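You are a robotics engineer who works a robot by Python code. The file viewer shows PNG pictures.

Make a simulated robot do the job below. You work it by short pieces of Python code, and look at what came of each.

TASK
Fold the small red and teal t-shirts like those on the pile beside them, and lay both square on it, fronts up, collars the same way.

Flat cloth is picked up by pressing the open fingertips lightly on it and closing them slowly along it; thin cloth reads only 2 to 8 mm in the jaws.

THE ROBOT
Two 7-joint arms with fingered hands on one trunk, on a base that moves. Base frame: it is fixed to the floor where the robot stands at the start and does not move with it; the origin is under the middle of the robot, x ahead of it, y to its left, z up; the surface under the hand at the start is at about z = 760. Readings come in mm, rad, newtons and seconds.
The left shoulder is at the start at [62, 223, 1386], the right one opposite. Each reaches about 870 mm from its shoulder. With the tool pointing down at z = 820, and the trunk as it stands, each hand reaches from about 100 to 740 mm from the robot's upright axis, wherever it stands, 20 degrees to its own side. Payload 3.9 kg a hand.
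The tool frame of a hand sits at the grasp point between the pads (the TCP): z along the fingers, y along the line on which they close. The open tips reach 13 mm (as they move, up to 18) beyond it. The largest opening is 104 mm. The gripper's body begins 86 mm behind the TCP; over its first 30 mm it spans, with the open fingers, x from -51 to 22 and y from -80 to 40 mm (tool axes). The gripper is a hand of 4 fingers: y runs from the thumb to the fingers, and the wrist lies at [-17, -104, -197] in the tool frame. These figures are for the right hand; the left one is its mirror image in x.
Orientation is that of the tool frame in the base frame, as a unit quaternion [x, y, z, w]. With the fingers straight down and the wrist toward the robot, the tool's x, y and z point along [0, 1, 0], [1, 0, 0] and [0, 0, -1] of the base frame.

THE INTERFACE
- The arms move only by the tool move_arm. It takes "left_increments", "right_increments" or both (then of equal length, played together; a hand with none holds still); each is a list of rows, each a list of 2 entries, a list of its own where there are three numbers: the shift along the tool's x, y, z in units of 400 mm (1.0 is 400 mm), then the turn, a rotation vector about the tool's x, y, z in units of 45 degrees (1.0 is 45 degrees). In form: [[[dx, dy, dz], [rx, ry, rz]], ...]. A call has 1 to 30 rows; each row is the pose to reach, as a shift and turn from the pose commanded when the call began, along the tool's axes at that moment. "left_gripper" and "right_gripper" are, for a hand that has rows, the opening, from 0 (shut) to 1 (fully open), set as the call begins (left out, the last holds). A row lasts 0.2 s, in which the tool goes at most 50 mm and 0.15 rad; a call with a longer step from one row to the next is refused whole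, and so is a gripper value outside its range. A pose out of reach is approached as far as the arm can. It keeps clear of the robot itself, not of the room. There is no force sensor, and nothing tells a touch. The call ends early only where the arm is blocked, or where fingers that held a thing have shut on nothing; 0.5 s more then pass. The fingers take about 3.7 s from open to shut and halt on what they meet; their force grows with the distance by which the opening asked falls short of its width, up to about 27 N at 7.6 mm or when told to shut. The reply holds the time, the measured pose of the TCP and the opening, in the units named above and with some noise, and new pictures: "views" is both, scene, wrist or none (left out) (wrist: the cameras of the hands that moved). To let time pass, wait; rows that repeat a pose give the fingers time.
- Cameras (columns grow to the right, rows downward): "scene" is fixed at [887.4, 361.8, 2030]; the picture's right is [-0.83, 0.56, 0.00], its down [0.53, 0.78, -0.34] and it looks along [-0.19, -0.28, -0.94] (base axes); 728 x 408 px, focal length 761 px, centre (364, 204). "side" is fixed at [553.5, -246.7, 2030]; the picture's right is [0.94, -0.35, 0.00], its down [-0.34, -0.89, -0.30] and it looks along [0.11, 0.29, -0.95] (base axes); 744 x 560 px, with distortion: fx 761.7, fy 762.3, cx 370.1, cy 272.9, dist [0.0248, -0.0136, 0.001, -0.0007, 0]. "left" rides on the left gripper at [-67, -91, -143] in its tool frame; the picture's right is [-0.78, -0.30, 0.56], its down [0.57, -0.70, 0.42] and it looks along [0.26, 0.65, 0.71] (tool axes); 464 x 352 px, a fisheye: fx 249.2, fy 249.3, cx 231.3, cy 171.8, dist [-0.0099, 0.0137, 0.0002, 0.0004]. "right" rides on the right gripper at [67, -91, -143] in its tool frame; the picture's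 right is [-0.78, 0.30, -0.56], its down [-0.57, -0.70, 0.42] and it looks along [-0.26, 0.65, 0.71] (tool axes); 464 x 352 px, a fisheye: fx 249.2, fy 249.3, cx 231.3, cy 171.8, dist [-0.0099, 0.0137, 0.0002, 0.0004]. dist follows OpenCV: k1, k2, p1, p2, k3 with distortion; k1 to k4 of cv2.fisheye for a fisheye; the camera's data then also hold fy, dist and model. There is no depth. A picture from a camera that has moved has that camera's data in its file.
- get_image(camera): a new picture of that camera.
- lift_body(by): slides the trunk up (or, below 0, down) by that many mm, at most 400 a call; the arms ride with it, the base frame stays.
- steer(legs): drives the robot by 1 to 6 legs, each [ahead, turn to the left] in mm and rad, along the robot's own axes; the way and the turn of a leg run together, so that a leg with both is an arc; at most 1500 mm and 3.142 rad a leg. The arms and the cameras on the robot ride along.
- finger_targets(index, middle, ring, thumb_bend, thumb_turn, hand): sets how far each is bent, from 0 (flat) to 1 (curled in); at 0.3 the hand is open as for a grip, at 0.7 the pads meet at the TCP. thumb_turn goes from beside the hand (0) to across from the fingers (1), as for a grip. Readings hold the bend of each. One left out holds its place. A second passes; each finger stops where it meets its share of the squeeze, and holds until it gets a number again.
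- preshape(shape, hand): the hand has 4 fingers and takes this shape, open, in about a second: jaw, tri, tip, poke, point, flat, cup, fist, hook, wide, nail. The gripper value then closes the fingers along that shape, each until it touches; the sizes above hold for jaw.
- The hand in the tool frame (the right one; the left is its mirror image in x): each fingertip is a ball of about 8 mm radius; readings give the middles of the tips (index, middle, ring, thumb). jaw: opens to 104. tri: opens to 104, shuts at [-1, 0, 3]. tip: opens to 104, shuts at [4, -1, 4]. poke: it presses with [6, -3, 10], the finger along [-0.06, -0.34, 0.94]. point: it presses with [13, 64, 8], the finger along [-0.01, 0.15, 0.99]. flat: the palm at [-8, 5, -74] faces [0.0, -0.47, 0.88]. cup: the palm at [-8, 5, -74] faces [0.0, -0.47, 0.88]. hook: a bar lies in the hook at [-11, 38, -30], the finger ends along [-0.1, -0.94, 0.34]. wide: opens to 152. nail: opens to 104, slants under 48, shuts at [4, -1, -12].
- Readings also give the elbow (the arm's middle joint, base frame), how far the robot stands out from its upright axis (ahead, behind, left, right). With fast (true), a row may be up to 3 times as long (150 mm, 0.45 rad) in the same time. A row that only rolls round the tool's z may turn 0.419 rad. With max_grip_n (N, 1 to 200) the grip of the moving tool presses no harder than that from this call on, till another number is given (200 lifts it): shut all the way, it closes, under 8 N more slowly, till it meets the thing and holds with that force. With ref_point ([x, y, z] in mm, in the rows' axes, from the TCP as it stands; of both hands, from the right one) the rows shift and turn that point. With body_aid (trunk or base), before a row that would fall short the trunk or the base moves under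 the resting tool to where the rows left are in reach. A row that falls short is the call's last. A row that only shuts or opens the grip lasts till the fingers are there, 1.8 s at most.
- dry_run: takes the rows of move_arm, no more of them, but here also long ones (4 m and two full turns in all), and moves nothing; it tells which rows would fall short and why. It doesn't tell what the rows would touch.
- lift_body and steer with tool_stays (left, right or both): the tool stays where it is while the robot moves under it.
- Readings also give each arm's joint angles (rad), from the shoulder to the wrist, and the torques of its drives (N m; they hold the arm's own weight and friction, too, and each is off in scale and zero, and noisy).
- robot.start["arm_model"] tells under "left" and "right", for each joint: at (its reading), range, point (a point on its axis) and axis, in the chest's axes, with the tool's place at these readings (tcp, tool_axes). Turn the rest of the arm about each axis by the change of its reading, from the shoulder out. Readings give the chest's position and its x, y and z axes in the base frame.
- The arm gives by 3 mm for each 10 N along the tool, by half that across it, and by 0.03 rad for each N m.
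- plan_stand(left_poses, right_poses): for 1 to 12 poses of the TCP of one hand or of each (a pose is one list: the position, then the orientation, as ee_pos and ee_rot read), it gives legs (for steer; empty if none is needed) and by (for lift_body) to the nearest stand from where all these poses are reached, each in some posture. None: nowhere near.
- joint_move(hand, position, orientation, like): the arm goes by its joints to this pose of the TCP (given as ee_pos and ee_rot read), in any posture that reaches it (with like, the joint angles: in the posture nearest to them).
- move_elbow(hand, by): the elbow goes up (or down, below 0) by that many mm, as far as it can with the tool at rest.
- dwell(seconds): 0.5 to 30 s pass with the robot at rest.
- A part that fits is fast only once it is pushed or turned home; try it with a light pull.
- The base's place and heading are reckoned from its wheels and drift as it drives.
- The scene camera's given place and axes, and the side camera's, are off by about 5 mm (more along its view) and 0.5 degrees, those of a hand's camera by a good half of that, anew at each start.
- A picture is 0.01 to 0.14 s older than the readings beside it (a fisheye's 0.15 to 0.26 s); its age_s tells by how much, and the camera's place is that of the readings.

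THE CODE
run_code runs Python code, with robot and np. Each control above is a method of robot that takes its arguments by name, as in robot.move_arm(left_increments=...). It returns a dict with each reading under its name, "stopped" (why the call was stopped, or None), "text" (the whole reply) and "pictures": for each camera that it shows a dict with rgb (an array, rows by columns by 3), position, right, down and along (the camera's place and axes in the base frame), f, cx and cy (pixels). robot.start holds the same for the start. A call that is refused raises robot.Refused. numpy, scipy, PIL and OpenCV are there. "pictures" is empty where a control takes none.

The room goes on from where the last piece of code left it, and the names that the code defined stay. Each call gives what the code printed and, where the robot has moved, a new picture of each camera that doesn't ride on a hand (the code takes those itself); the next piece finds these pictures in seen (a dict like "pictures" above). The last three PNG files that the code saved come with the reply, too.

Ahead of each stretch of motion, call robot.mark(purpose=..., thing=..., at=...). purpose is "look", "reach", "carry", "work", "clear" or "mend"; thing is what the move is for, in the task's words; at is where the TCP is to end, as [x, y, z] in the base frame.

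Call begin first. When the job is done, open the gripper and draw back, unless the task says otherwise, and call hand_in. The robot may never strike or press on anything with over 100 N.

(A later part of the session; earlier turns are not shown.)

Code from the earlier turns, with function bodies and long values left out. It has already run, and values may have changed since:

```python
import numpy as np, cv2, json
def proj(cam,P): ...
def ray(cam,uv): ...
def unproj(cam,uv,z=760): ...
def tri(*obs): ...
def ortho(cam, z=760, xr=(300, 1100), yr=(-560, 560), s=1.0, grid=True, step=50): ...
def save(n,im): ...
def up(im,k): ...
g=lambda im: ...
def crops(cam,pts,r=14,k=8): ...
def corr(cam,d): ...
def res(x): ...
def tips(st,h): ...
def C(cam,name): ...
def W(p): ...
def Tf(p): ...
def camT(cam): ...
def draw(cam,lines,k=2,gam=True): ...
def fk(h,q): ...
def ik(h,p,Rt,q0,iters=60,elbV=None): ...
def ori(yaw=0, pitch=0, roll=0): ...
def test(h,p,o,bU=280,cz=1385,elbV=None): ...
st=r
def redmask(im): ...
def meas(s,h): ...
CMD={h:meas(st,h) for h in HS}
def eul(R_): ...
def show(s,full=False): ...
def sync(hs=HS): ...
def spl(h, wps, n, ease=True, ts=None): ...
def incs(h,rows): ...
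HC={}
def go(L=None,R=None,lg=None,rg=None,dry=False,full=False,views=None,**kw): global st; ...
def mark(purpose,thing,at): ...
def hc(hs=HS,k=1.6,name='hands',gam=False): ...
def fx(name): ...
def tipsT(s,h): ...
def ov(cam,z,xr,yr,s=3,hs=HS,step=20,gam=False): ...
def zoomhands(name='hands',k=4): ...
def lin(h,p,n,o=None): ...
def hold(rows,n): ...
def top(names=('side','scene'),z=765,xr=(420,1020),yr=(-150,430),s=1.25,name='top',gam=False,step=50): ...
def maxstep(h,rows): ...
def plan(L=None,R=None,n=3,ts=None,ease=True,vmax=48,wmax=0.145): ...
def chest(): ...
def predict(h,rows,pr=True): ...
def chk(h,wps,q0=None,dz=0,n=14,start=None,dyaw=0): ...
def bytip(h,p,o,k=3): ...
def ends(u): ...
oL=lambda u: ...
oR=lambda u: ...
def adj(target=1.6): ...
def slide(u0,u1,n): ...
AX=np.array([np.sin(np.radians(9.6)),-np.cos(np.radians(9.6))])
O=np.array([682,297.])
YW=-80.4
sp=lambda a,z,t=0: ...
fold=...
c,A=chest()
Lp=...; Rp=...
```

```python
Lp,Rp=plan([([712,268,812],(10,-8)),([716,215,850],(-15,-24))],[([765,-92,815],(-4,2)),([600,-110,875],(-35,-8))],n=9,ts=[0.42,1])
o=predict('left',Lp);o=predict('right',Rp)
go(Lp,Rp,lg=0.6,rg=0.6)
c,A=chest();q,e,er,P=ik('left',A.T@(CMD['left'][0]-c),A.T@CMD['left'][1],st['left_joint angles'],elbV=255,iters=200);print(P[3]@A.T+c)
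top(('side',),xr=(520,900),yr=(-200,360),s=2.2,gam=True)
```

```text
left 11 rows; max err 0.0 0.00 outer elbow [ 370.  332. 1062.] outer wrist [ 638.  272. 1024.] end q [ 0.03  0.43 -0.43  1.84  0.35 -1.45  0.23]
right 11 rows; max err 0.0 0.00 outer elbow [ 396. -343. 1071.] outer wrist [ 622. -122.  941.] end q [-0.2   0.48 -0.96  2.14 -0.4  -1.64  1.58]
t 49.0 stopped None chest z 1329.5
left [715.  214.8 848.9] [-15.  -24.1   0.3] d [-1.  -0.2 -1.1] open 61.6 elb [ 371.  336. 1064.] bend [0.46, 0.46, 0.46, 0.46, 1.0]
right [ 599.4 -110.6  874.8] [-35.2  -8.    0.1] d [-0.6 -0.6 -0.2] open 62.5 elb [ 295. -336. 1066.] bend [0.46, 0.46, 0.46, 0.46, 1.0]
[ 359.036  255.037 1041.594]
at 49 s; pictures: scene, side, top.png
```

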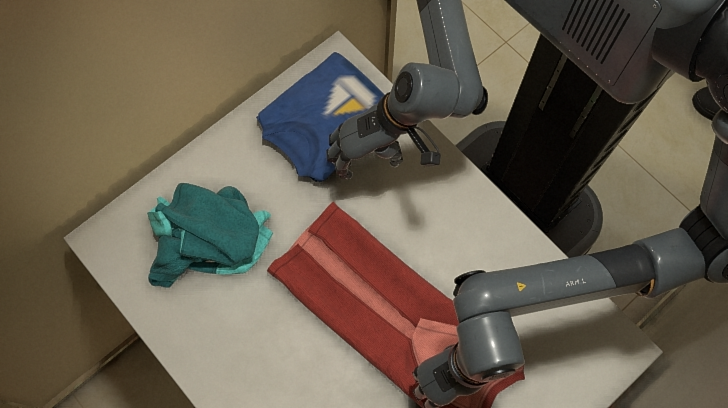

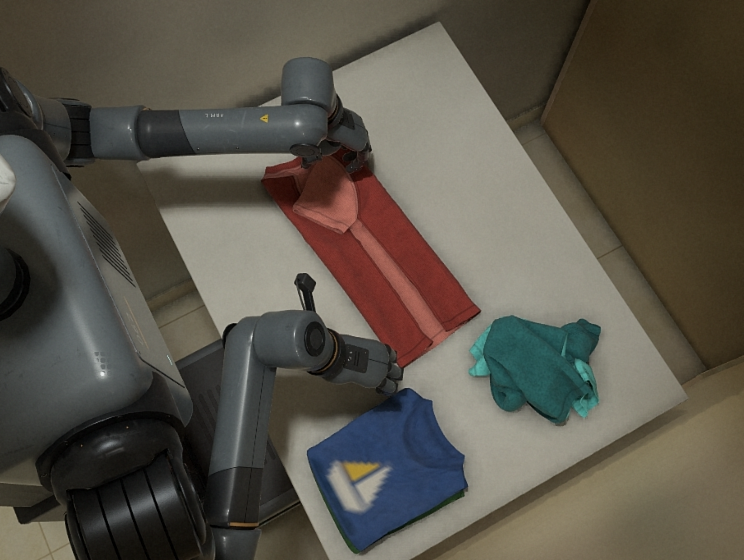

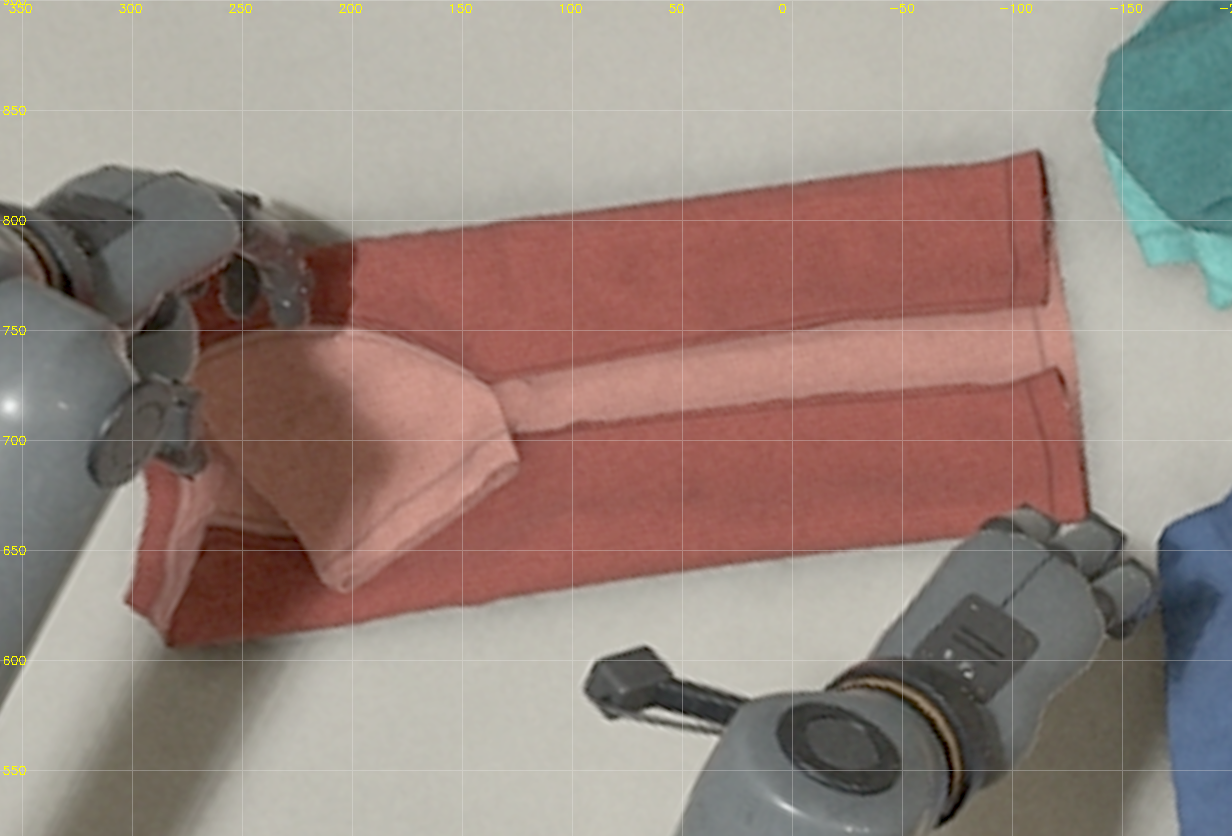

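```python
st=robot.move_elbow(hand='left',by=-20);show(st)
O=np.array([686,294.]);Hm=np.array([747,-126.]);AX=(Hm-O)/np.linalg.norm(Hm-O);YW=float(np.degrees(np.arctan2(AX[1],AX[0])));print(YW,np.linalg.norm(Hm-O))
Lp,_=plan([(sp(70,828,2),(-60,-14)),(sp(46,797,-2),(YW,1)),(sp(44,784,-2),(YW,3))],n=8,ts=[0.55,0.9,1])
o=predict('left',Lp)
if max(x[3][3][1] for x in o)<362:
    go(Lp,full=True);hc(('left',),k=2.5,gam=True)
    save('ov',ov(HC['left'],768,(590,790),(140,340),hs=('left',),s=4,gam=True))
```

```text
t 50.0 stopped None chest z 1329.1
left [714.8 215.5 849. ] [-15.1 -24.1   0.2] d [-1.2  0.5 -1. ] open 61.6 elb [ 362.  298. 1050.] bend [0.46, 0.46, 0.46, 0.46, 1.0]
right [ 599.5 -110.3  874.9] [-35.1  -7.9   0.1] d [-0.5 -0.3 -0.1] open 62.5 elb [ 295. -336. 1065.] bend [0.46, 0.46, 0.46, 0.46, 1.0]
-81.736252284561 424.4066446228193
left 14 rows; max err 0.0 0.00 outer elbow [ 351.  383. 1087.] outer wrist [690. 366. 975.] end q [-0.03  0.6  -0.27  1.62  1.26 -1.23 -1.37]
at 50 s; pictures: scene, side
```

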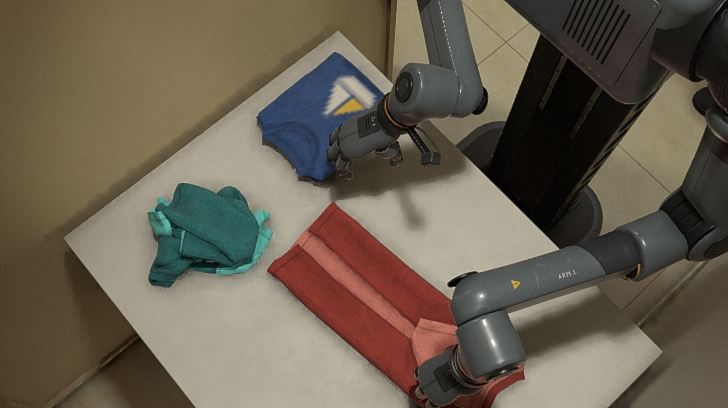

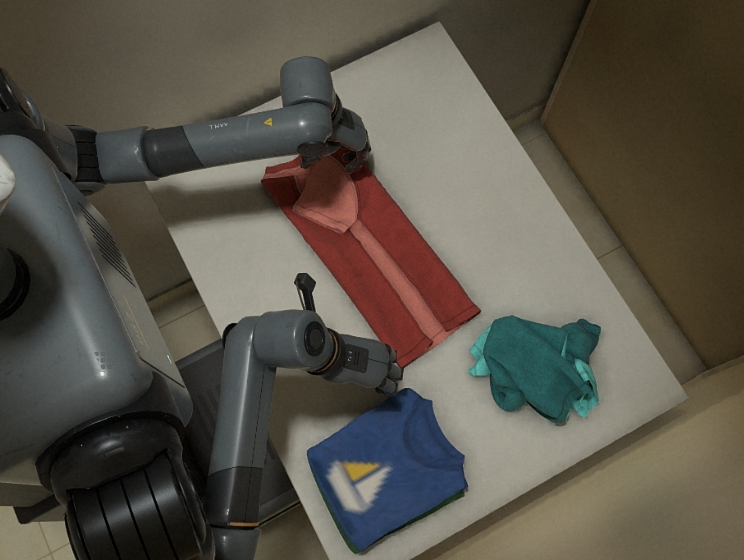

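```python
st=robot.move_elbow(hand='left',by=-20);show(st)
Lp,_=plan([(sp(70,828,2),(-60,-14)),(sp(46,797,-2),(YW,1)),(sp(44,784,-2),(YW,3))],n=8,ts=[0.58,0.92,1])
o=predict('left',Lp)
if max(x[3][3][1] for x in o)<364:
    go(Lp,full=True);hc(('left',),k=2.5,gam=True)
    save('ov',ov(HC['left'],768,(590,790),(140,340),hs=('left',),s=4,gam=True))
```

```text
t 50.7 stopped None chest z 1329.7
left [715.3 214.4 850. ] [-15.1 -24.1   0.2] d [-0.7 -0.6  0. ] open 61.6 elb [ 359.  270. 1044.] bend [0.46, 0.46, 0.46, 0.46, 1.0]
right [ 599.4 -111.1  874.8] [-35.1  -7.9   0.2] d [-0.6 -1.1 -0.2] open 62.5 elb [ 295. -336. 1066.] bend [0.46, 0.46, 0.46, 0.46, 1.0]
left 14 rows; max err 0.0 0.00 outer elbow [ 349.  358. 1074.] outer wrist [690. 366. 975.] end q [-0.04  0.5  -0.18  1.61  1.17 -1.31 -1.4 ]
t 53.8 stopped None chest z 1330.0
left [689.2 249.6 783. ] [-81.7   2.9  -0. ] d [-1.1 -0.5 -1. ] open 61.6 elb [ 352.  361. 1075.] bend [0.46, 0.46, 0.46, 0.46, 1.0]
   tips [[-10.4, 40.0, 4.1], [10.9, 38.8, 3.6], [33.0, 39.0, 0.2], [0.1, -40.8, 3.1]] tq [8.67, 5.94, 4.78, 6.85, 0.02, 0.09, 0.07] q [-0.04, 0.518, -0.202, 1.607, 1.189, -1.29, -1.391]
right [ 599.5 -110.7  874.7] [-35.1  -7.9   0.1] d [-0.5 -0.7 -0.3] open 62.5 elb [ 295. -336. 1066.] bend [0.46, 0.46, 0.46, 0.46, 1.0]
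   tips [[9.8, 38.7, 3.9], [-11.5, 38.7, 3.5], [-33.5, 38.1, 1.5], [0.0, -40.3, 3.4]] tq [2.89, -0.64, 2.58, 7.95, -1.57, 0.09, -0.02] q [-0.213, 0.485, -0.967, 2.143, -0.412, -1.634, 1.581]
at 54 s; pictures: scene, side, hands.png, ov.png
```

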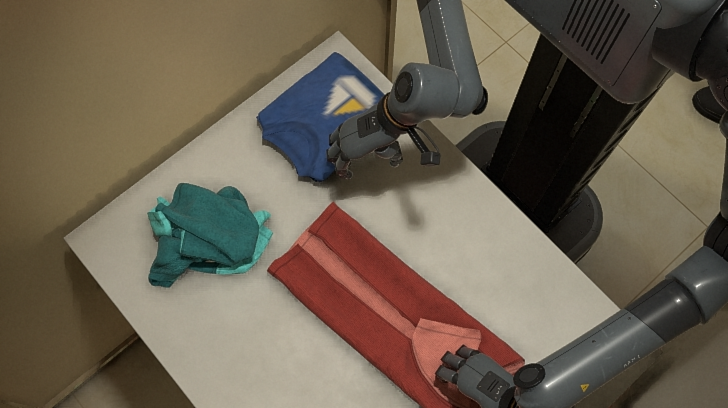

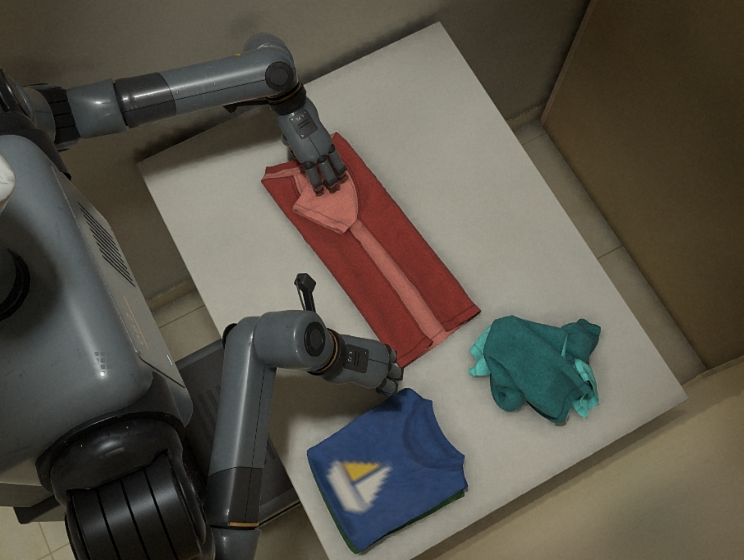

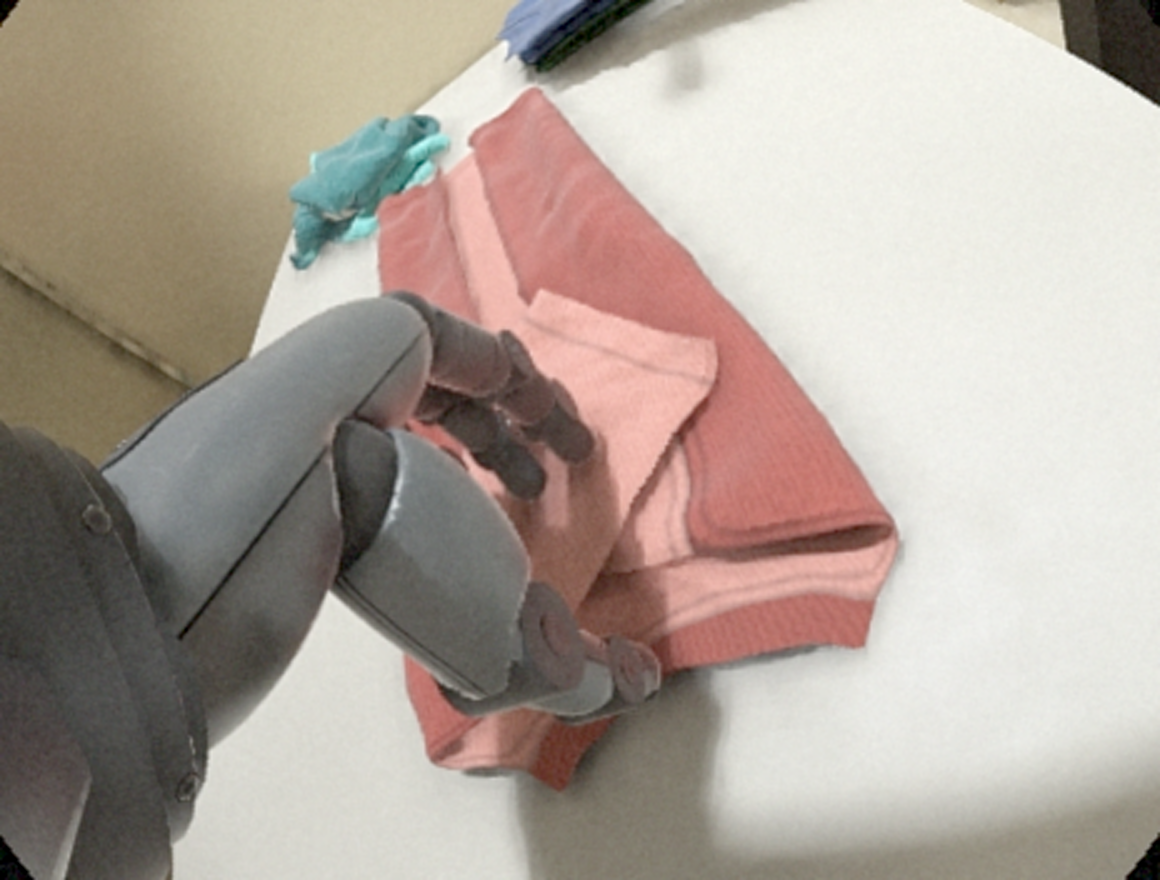

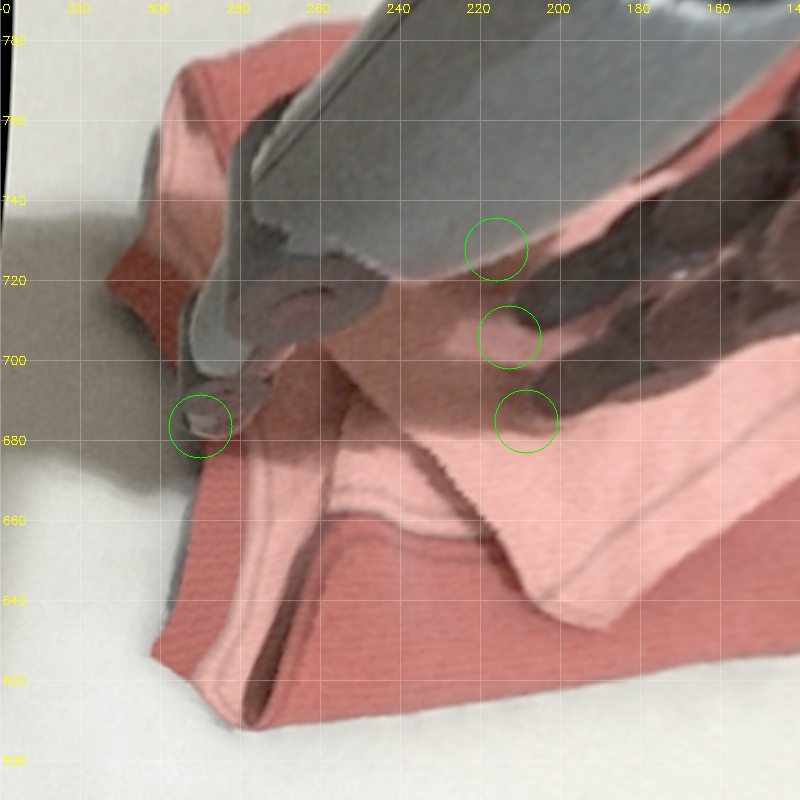

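```python
go(spl('left',[(sp(46,772,-2),(YW,3))],3))
d=meas(st,'left')[0][2]-772;z=772+float(np.clip(d-2,-2.5,2));print(z)
mark('work','red t-shirt',sp(74,z,-2))
go(hold(lin('left',sp(74,z,-2),8),2),lg=0,full=True)
hc(('left',),k=2.5,gam=True)
```

```text
t 54.7 stopped None chest z 1330.1
left [689.7 248.4 772.7] [-81.7   2.9  -0. ] d [-1.   0.2  0.7] open 61.4 elb [ 355.  359. 1074.] bend [0.46, 0.47, 0.46, 0.46, 1.0]
right [ 599.2 -110.5  874.9] [-35.1  -7.9   0.1] d [-0.8 -0.5 -0.1] open 62.5 elb [ 295. -336. 1066.] bend [0.46, 0.46, 0.46, 0.46, 1.0]
770.7
t 57.1 stopped None chest z 1329.9
left [693.9 217.8 774.6] [-81.8   3.2   0. ] d [-0.8 -2.7  3.9] open 0.0 elb [ 358.  348. 1069.] bend [0.67, 0.7, 0.71, 0.7, 1.0]
   tips [[-7.3, 7.2, 5.4], [10.7, 6.8, 5.6], [29.9, 3.5, -0.4], [-0.1, -13.0, 3.3]] tq [5.75, 6.11, 4.04, 3.57, -1.36, 0.31, -0.16] q [-0.019, 0.475, -0.255, 1.592, 1.145, -1.25, -1.361]
right [ 598.6 -111.7  875.1] [-35.3  -7.9   0.2] d [-1.4 -1.7  0.1] open 62.5 elb [ 295. -336. 1066.] bend [0.46, 0.46, 0.46, 0.46, 1.0]
   tips [[9.8, 38.7, 3.9], [-11.5, 38.7, 3.5], [-33.5, 38.1, 1.5], [0.0, -40.3, 3.4]] tq [2.59, -0.42, 2.32, 8.18, -1.57, 0.14, -0.05] q [-0.213, 0.485, -0.967, 2.143, -0.412, -1.634, 1.581]
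at 57 s; pictures: scene, side, hands.png
```

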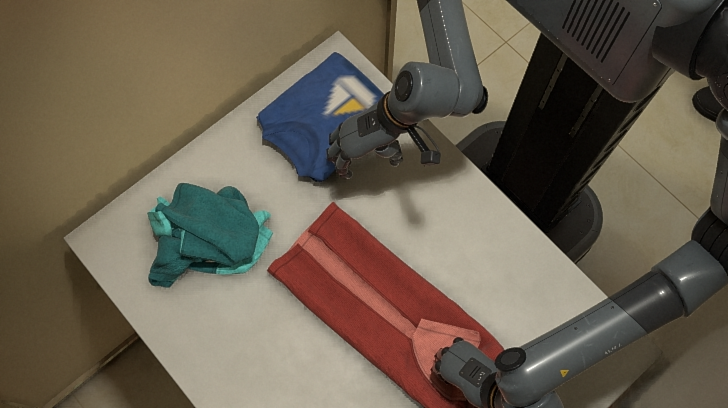

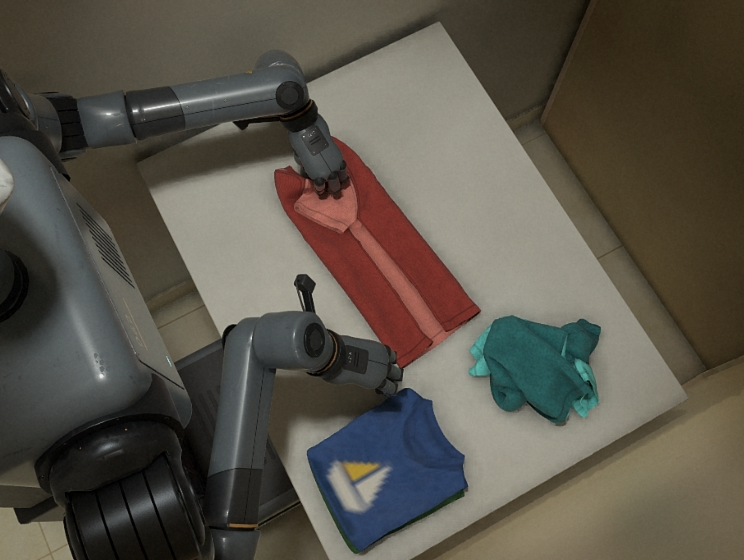

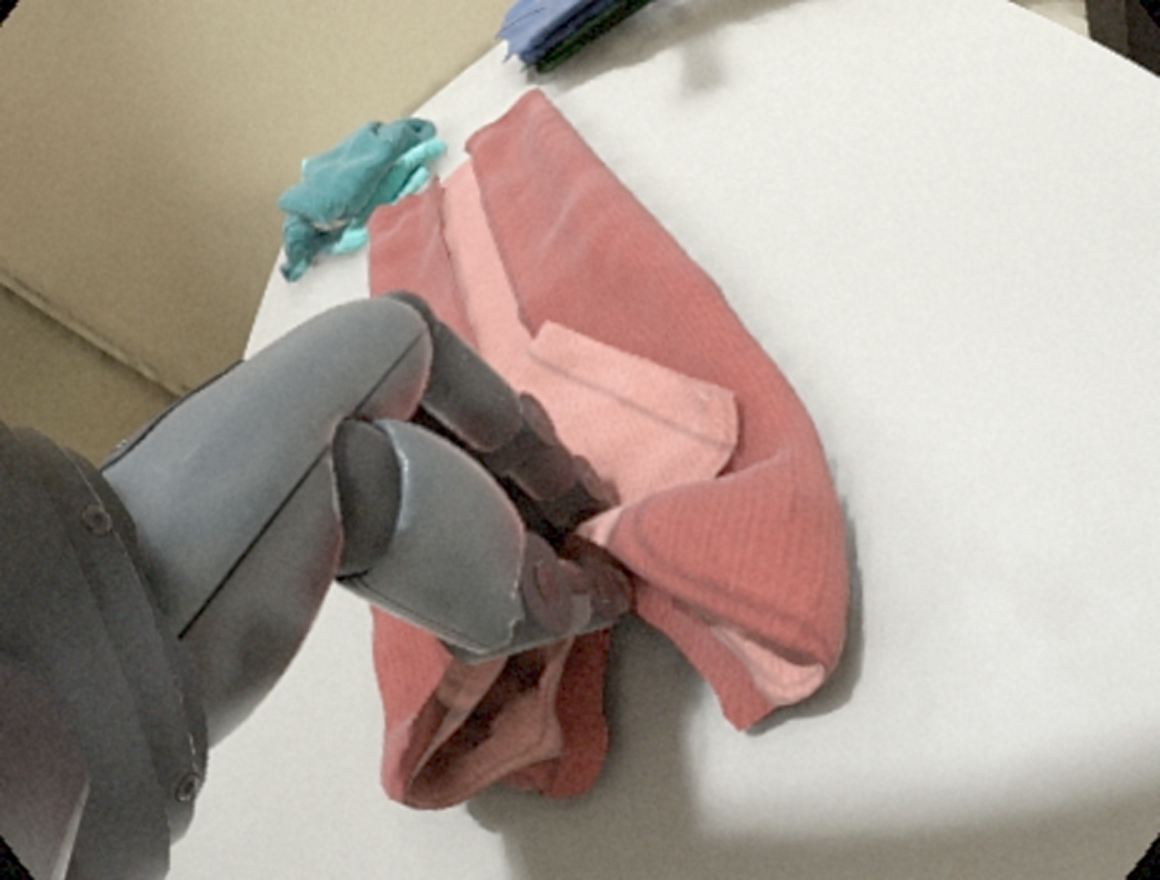

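```python
mark('work','red t-shirt',sp(362,802))
Lp,_=plan([(sp(84,815,-2),(YW,-4)),(sp(135,875,-1),(YW,-14)),(sp(225,895),(YW,-27))],n=9)
o=predict('left',Lp)
go(Lp)
hc(k=1.6,gam=True)
```

```text
left 9 rows; max err 0.0 0.00 outer elbow [ 358.  356. 1073.] outer wrist [696. 331. 973.] end q [ 0.33  0.31 -0.72  1.79  0.55 -1.65 -0.56]
t 59.7 stopped None chest z 1329.4
left [717.7  70.6 894.5] [-81.9 -27.3   0.2] d [-0.7 -0.8 -0.5] open 0.0 elb [ 453.  282. 1068.] bend [0.68, 0.7, 0.72, 0.7, 1.0]
right [ 599.7 -110.7  874.8] [-35.2  -8.    0.1] d [-0.3 -0.7 -0.2] open 62.5 elb [ 295. -336. 1065.] bend [0.46, 0.46, 0.46, 0.46, 1.0]
at 60 s; pictures: scene, side, hands.png
```

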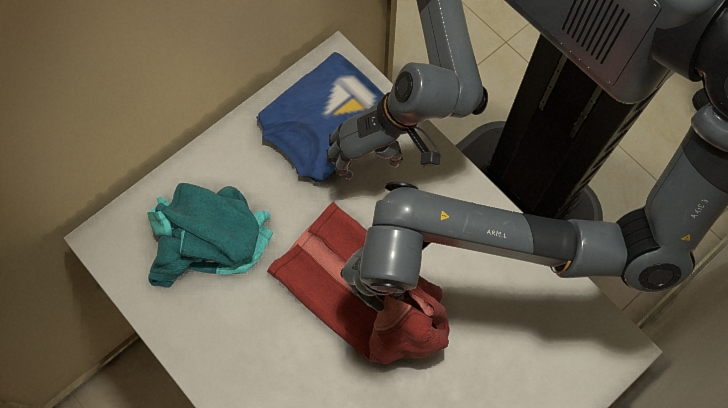

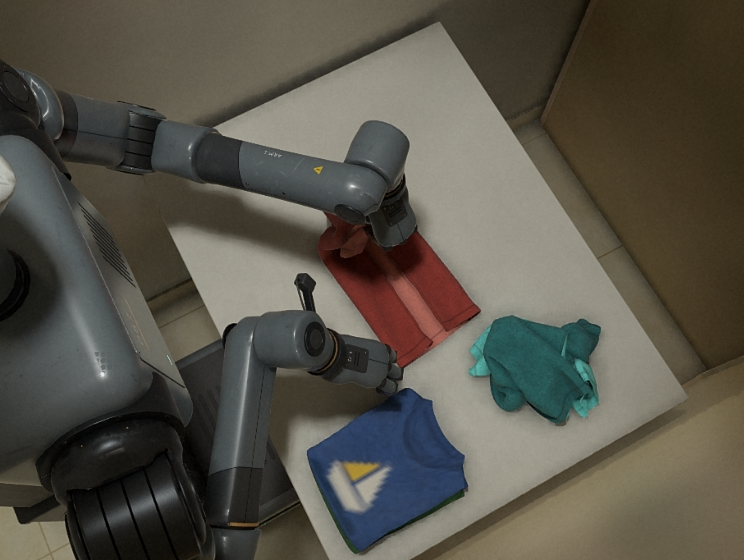

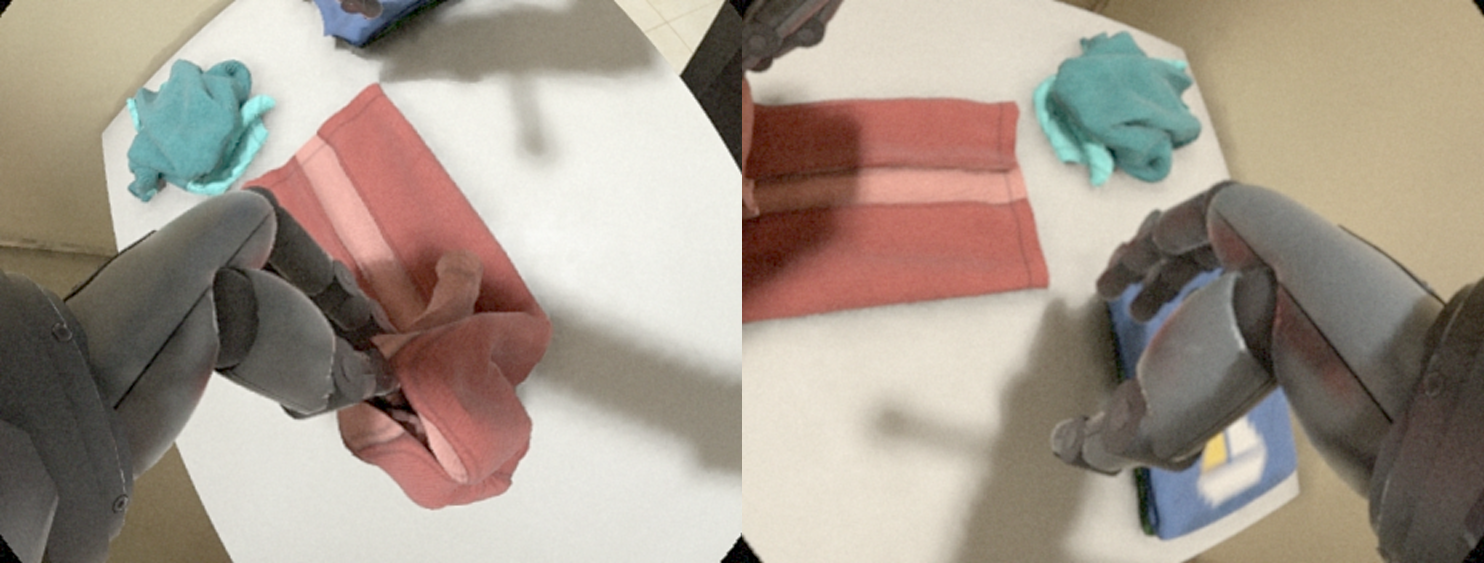

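```python
E=fx('scene');S=fx('side')
save('a',np.hstack([up(g(E['rgb'][200:400,290:490]),4),up(g(S['rgb'][160:360,270:470]),4)]))
save('b',up(g(HC['left']['rgb'][120:340,180:400]),4))
```

```text
at 60 s; pictures: a.png, b.png
```

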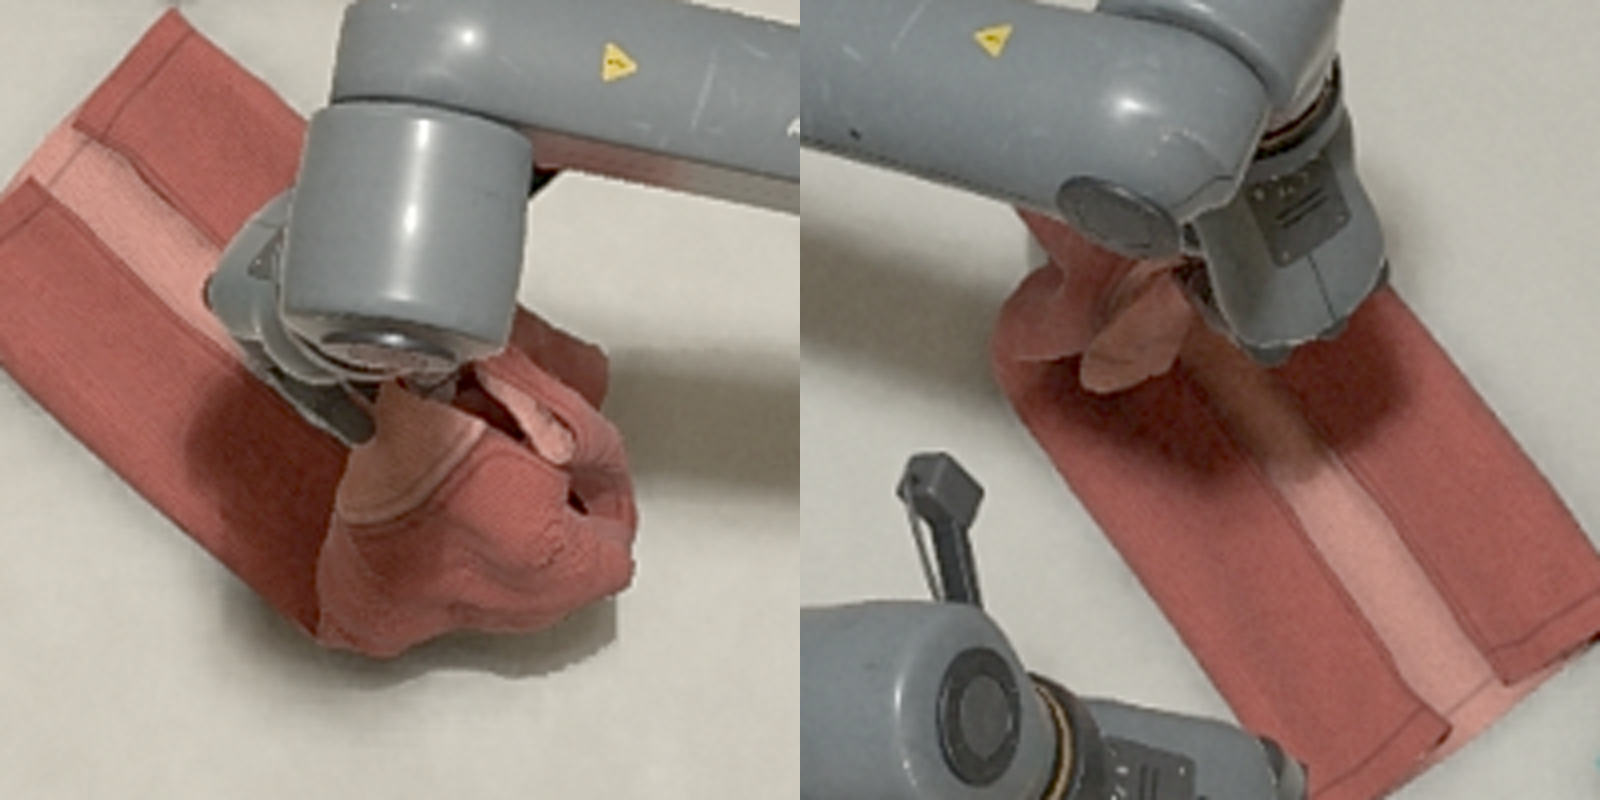

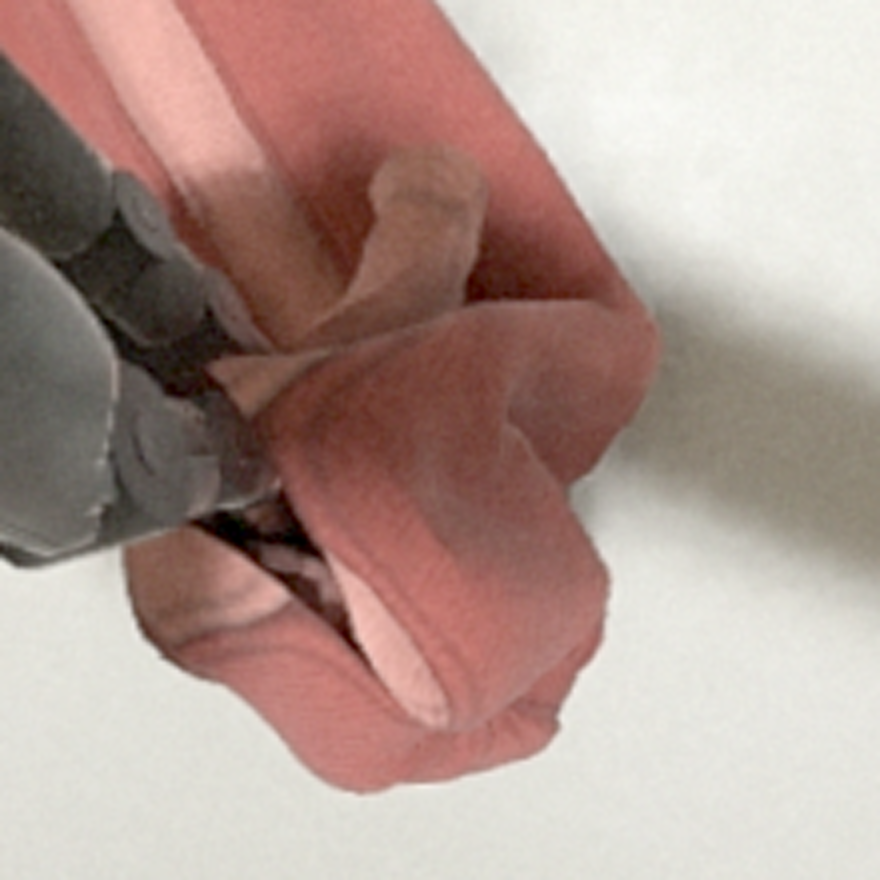

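```python
Lp,_=plan([(sp(300,862),(YW,-38)),(sp(356,806),(YW,-45))],n=8)
o=predict('left',Lp);go(Lp,dry=True)
go(Lp)
hc(k=1.6,gam=True)
top(xr=(560,900),yr=(-200,200),s=1.8,gam=True)
```

```text
left 8 rows; max err 0.0 0.00 outer elbow [ 459.  275. 1069.] outer wrist [ 736.   65. 1116.] end q [ 0.75 -0.23 -1.01  0.74  0.49 -1.43 -0.41]
every row is in reach
left fingertips at the last pose, as now bent (base frame): [[731.0, 34.0, 798.0], [748.0, 37.0, 798.0], [765.0, 43.0, 803.0], [735.0, 47.0, 810.0]]
t 61.8 stopped None chest z 1329.8
left [736.  -58.6 804.8] [-81.7 -45.2   0.2] d [-1.1 -0.3 -1.2] open 0.0 elb [ 549.  127. 1143.] bend [0.68, 0.7, 0.72, 0.7, 1.0]
right [ 599.2 -110.7  874.3] [-35.1  -7.9   0.1] d [-0.8 -0.7 -0.7] open 62.5 elb [ 295. -336. 1066.] bend [0.46, 0.46, 0.46, 0.46, 1.0]
at 62 s; pictures: scene, side, hands.png, top.png
```

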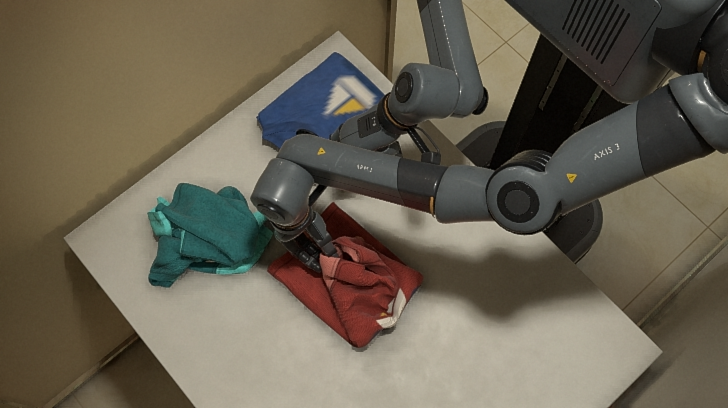

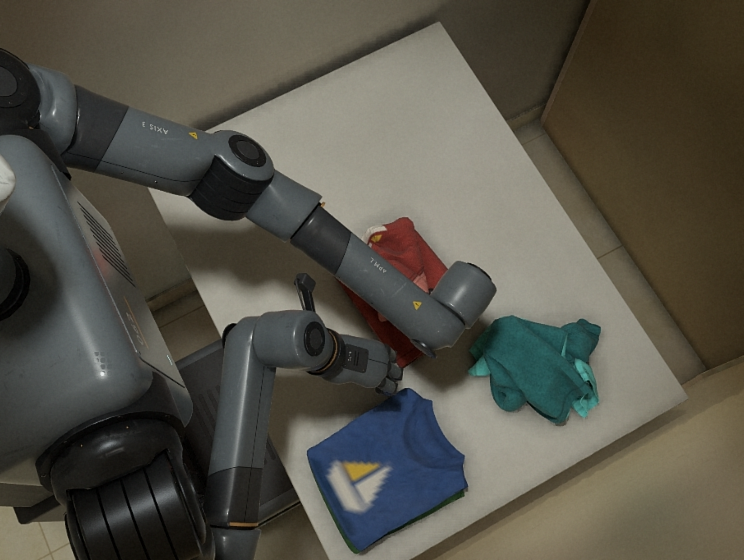

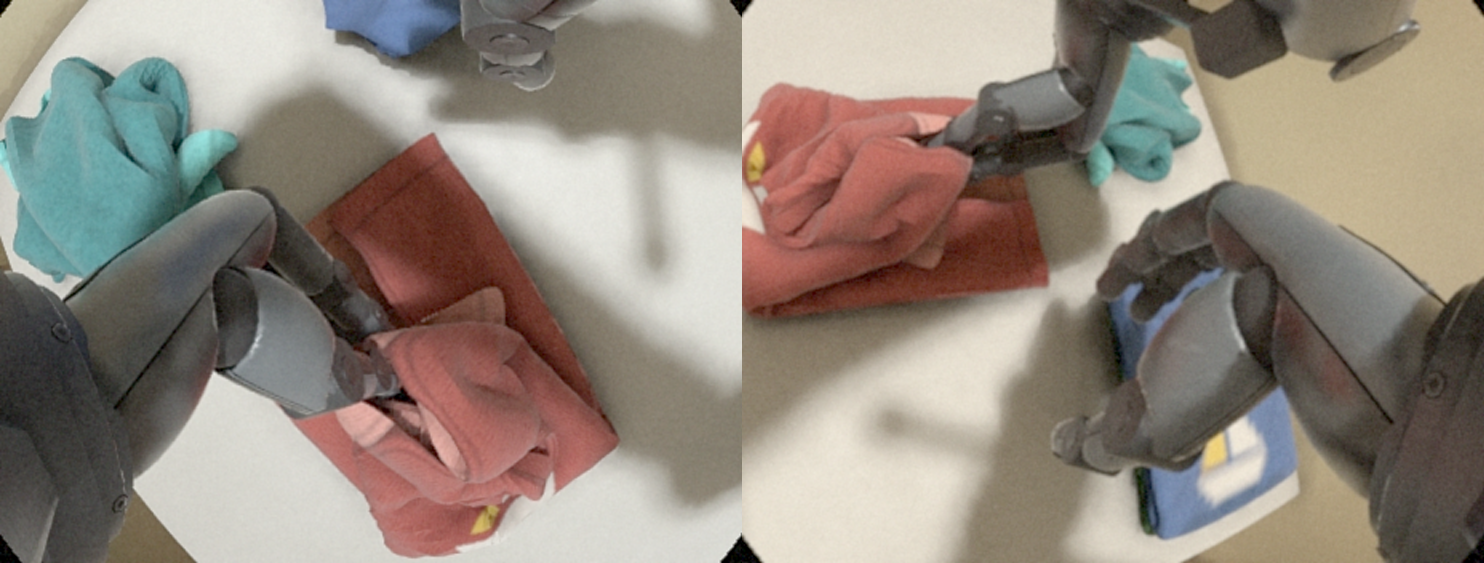

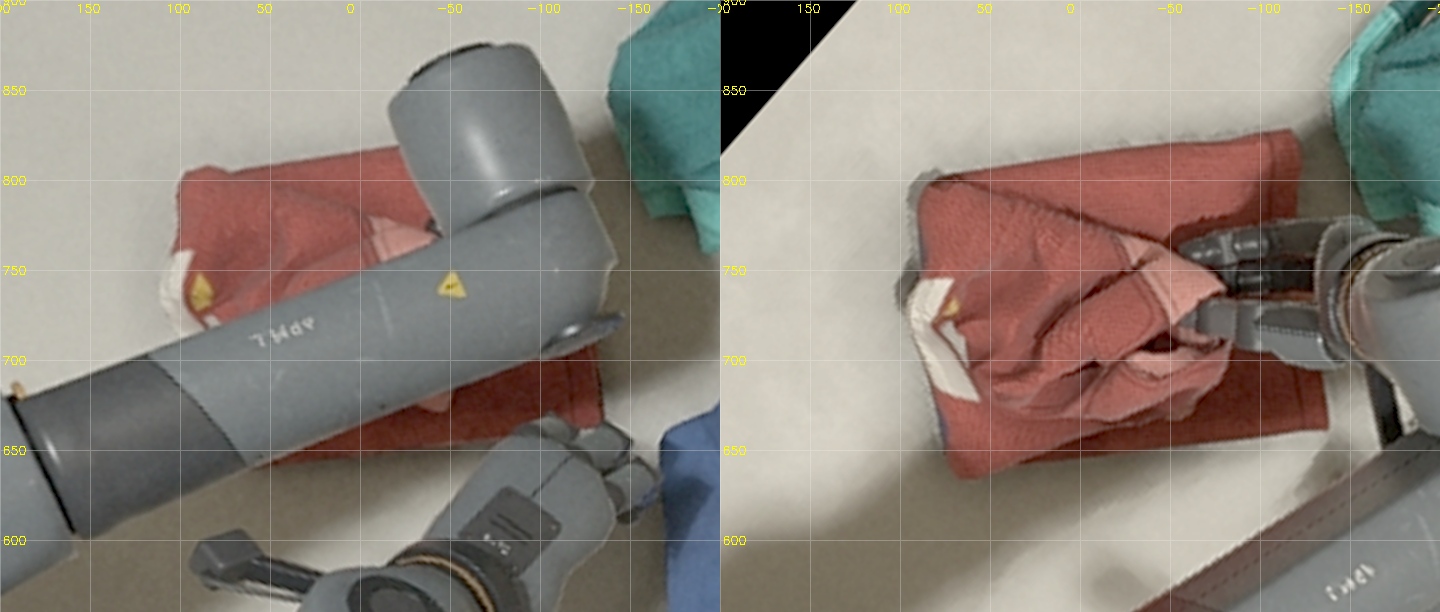

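```python
mark('clear','red t-shirt',sp(380,880))
go(spl('left',[(sp(368,808),(YW,-38))],5),lg=0.55)
hc(('left',),k=2,gam=True,name='h1')
Lp,_=plan([(sp(402,815),(YW,-26)),(sp(400,870,15),(YW+5,-12)),([800,60,900],(-60,-5))],n=10)
o=predict('left',Lp);go(Lp)
hc(k=1.6,gam=True)
top(xr=(580,880),yr=(-170,150),s=2.3,gam=True,z=775)
```

```text
t 63.4 stopped None chest z 1329.5
left [737.2 -70.8 806.6] [-81.8 -38.4   0. ] d [-1.7 -0.7 -1.4] open 58.7 elb [ 562.  157. 1144.] bend [0.47, 0.48, 0.48, 0.47, 1.0]
right [ 599.3 -110.6  874.2] [-35.1  -7.9   0.1] d [-0.7 -0.6 -0.8] open 62.5 elb [ 295. -336. 1066.] bend [0.46, 0.46, 0.46, 0.46, 1.0]
left 11 rows; max err 0.0 0.00 outer elbow [ 500.  366. 1132.] outer wrist [ 771.  144. 1105.] end q [ 0.52  0.65 -0.88  1.75  0.88 -1.01 -0.14]
t 66.3 stopped None chest z 1329.7
left [798.8  60.3 898.5] [-60.2  -5.1   0. ] d [-1.2  0.3 -1.5] open 58.7 elb [ 501.  367. 1132.] bend [0.47, 0.48, 0.48, 0.47, 1.0]
right [ 599.2 -110.4  874.2] [-35.1  -7.9   0.1] d [-0.8 -0.4 -0.8] open 62.5 elb [ 295. -336. 1066.] bend [0.46, 0.46, 0.46, 0.46, 1.0]
at 66 s; pictures: scene, side, h1.png, hands.png, top.png
```

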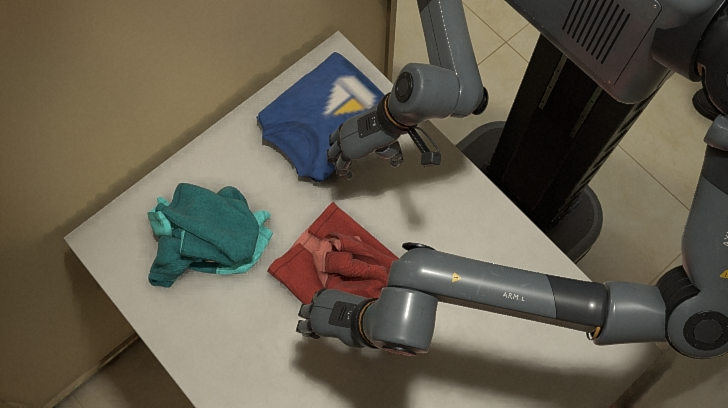

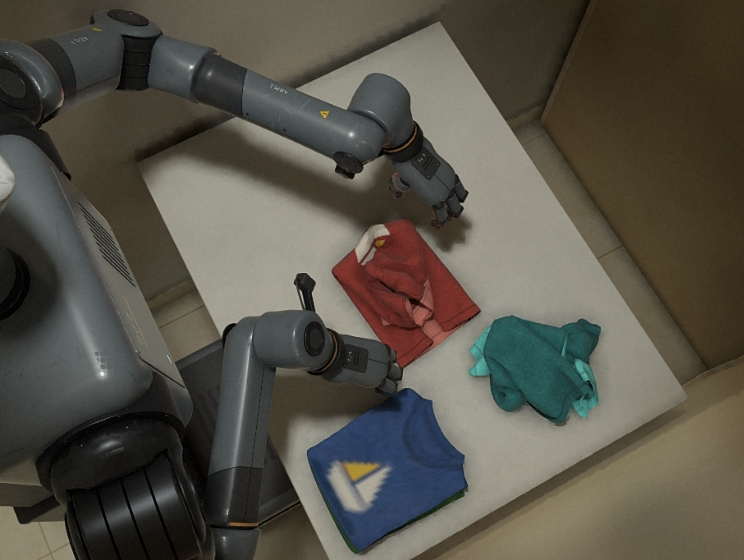

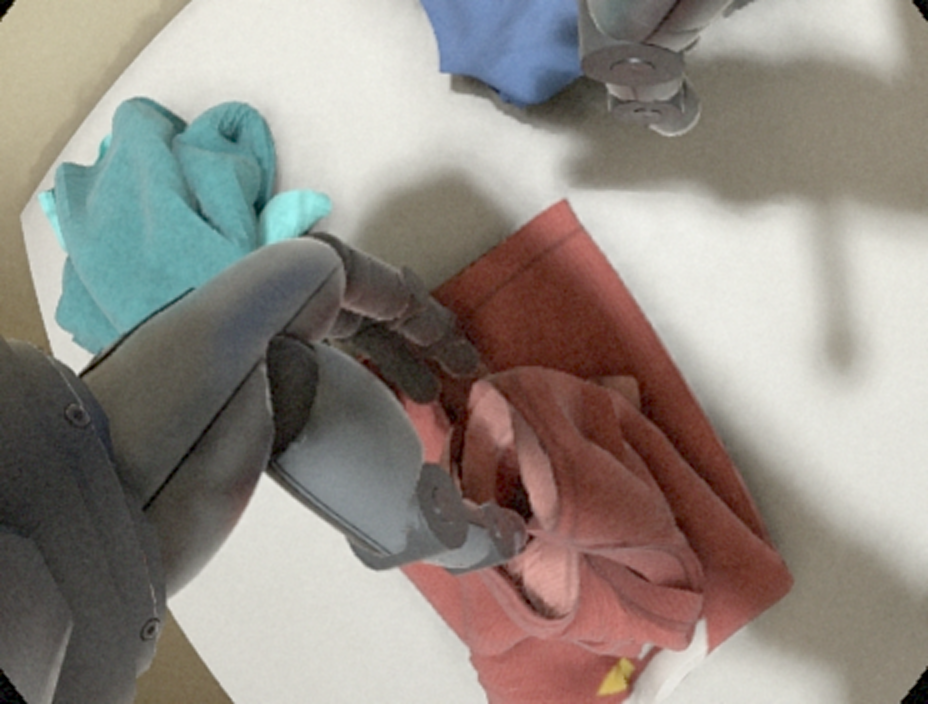

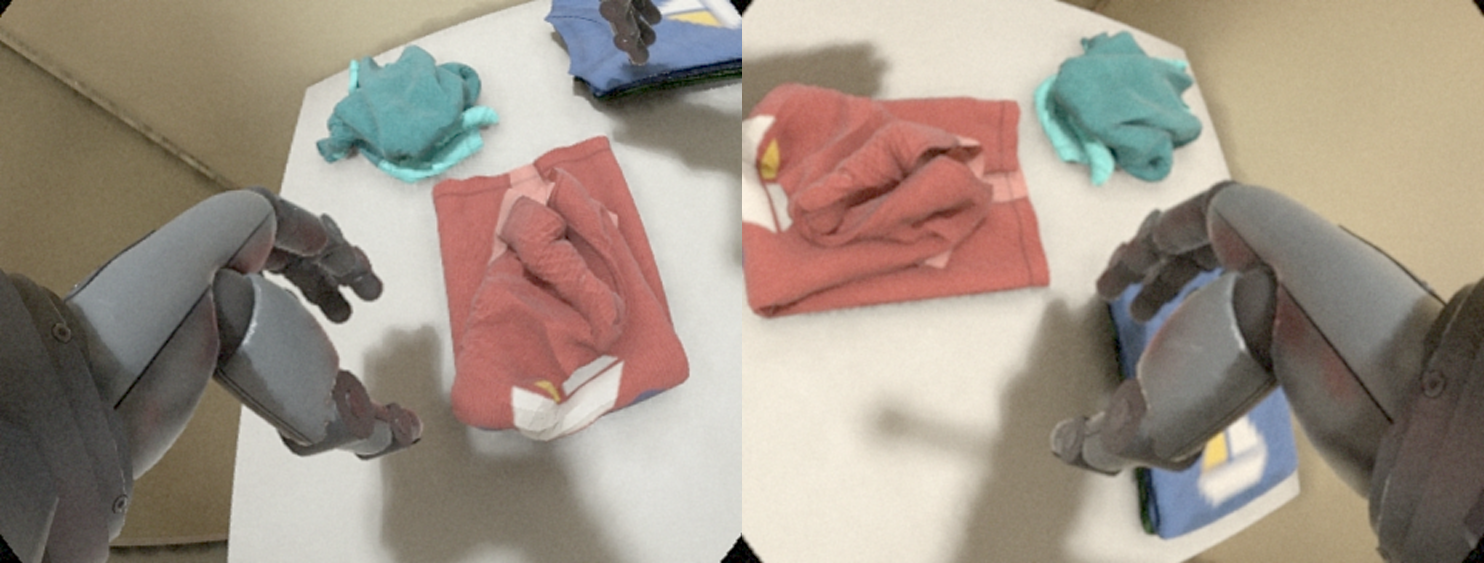

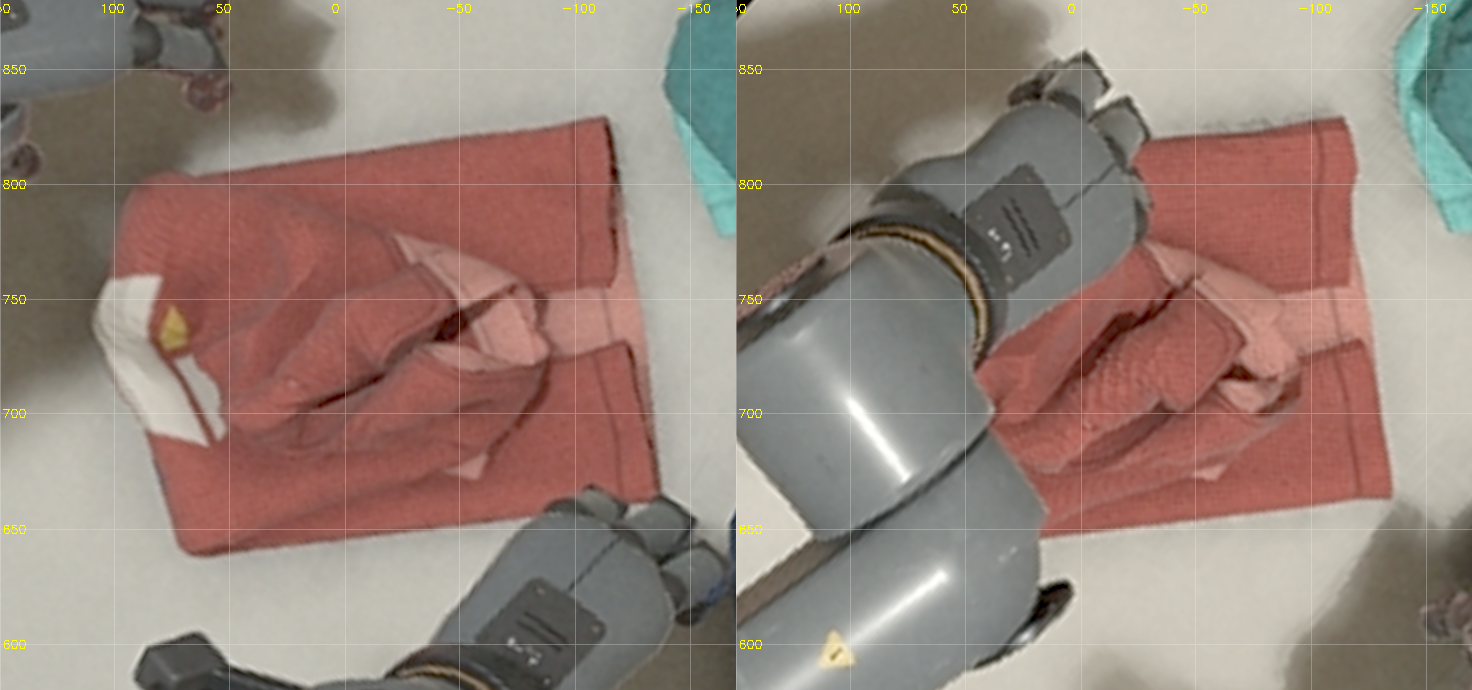

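```python
def avg(name,n=6):
    cs=[robot.get_image(camera=name)['pictures'][name] for i in range(n)]
    c=dict(cs[-1]);c['rgb']=np.mean([x['rgb'].astype(float) for x in cs],0).round().astype(np.uint8)
    for k in('position','right','down','along'): c[k]=np.mean([x[k] for x in cs],0)
    return camT(C(c,name)) if name in('side','scene') else camT(c)
def enh(im,lo=1,hi=99.5):
    lab=cv2.cvtColor(im,cv2.COLOR_RGB2LAB);lab[...,0]=cv2.createCLAHE(3.0,(3,3)).apply(lab[...,0]);return cv2.cvtColor(lab,cv2.COLOR_LAB2RGB)
CAM={};VIEW={}
def grab(names=('side','scene','left','right'),n=6):
    for c in names: CAM[c]=avg(c,n)
def view(name,P,half=110,size=720,e=True):
    # crop of camera 'name' about the point P, half = half width in mm
    cam=CAM[name];u,v=proj(cam,np.array(P,float));r=half*cam['f']/np.linalg.norm(np.array(P)-cam['position']);k=size/(2*r)
    M=np.array([[k,0,size/2-k*u],[0,k,size/2-k*v]]);im=cv2.warpAffine(cam['rgb'],M,(size,size),flags=cv2.INTER_CUBIC)
    VIEW[name]=(k,u,v,size);return enh(im) if e else im
def px(name,x,y):
    k,u,v,size=VIEW[name];return CAM[name],(u+(x%size-size/2)/k,v+(y%size-size/2)/k)
grab()
Pc=[720,-20,785]
save('a',np.hstack([view('side',Pc),view('scene',Pc)]));save('b',np.hstack([view('left',Pc),view('right',Pc)]))
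```

```text
at 66 s; pictures: a.png, b.png
```

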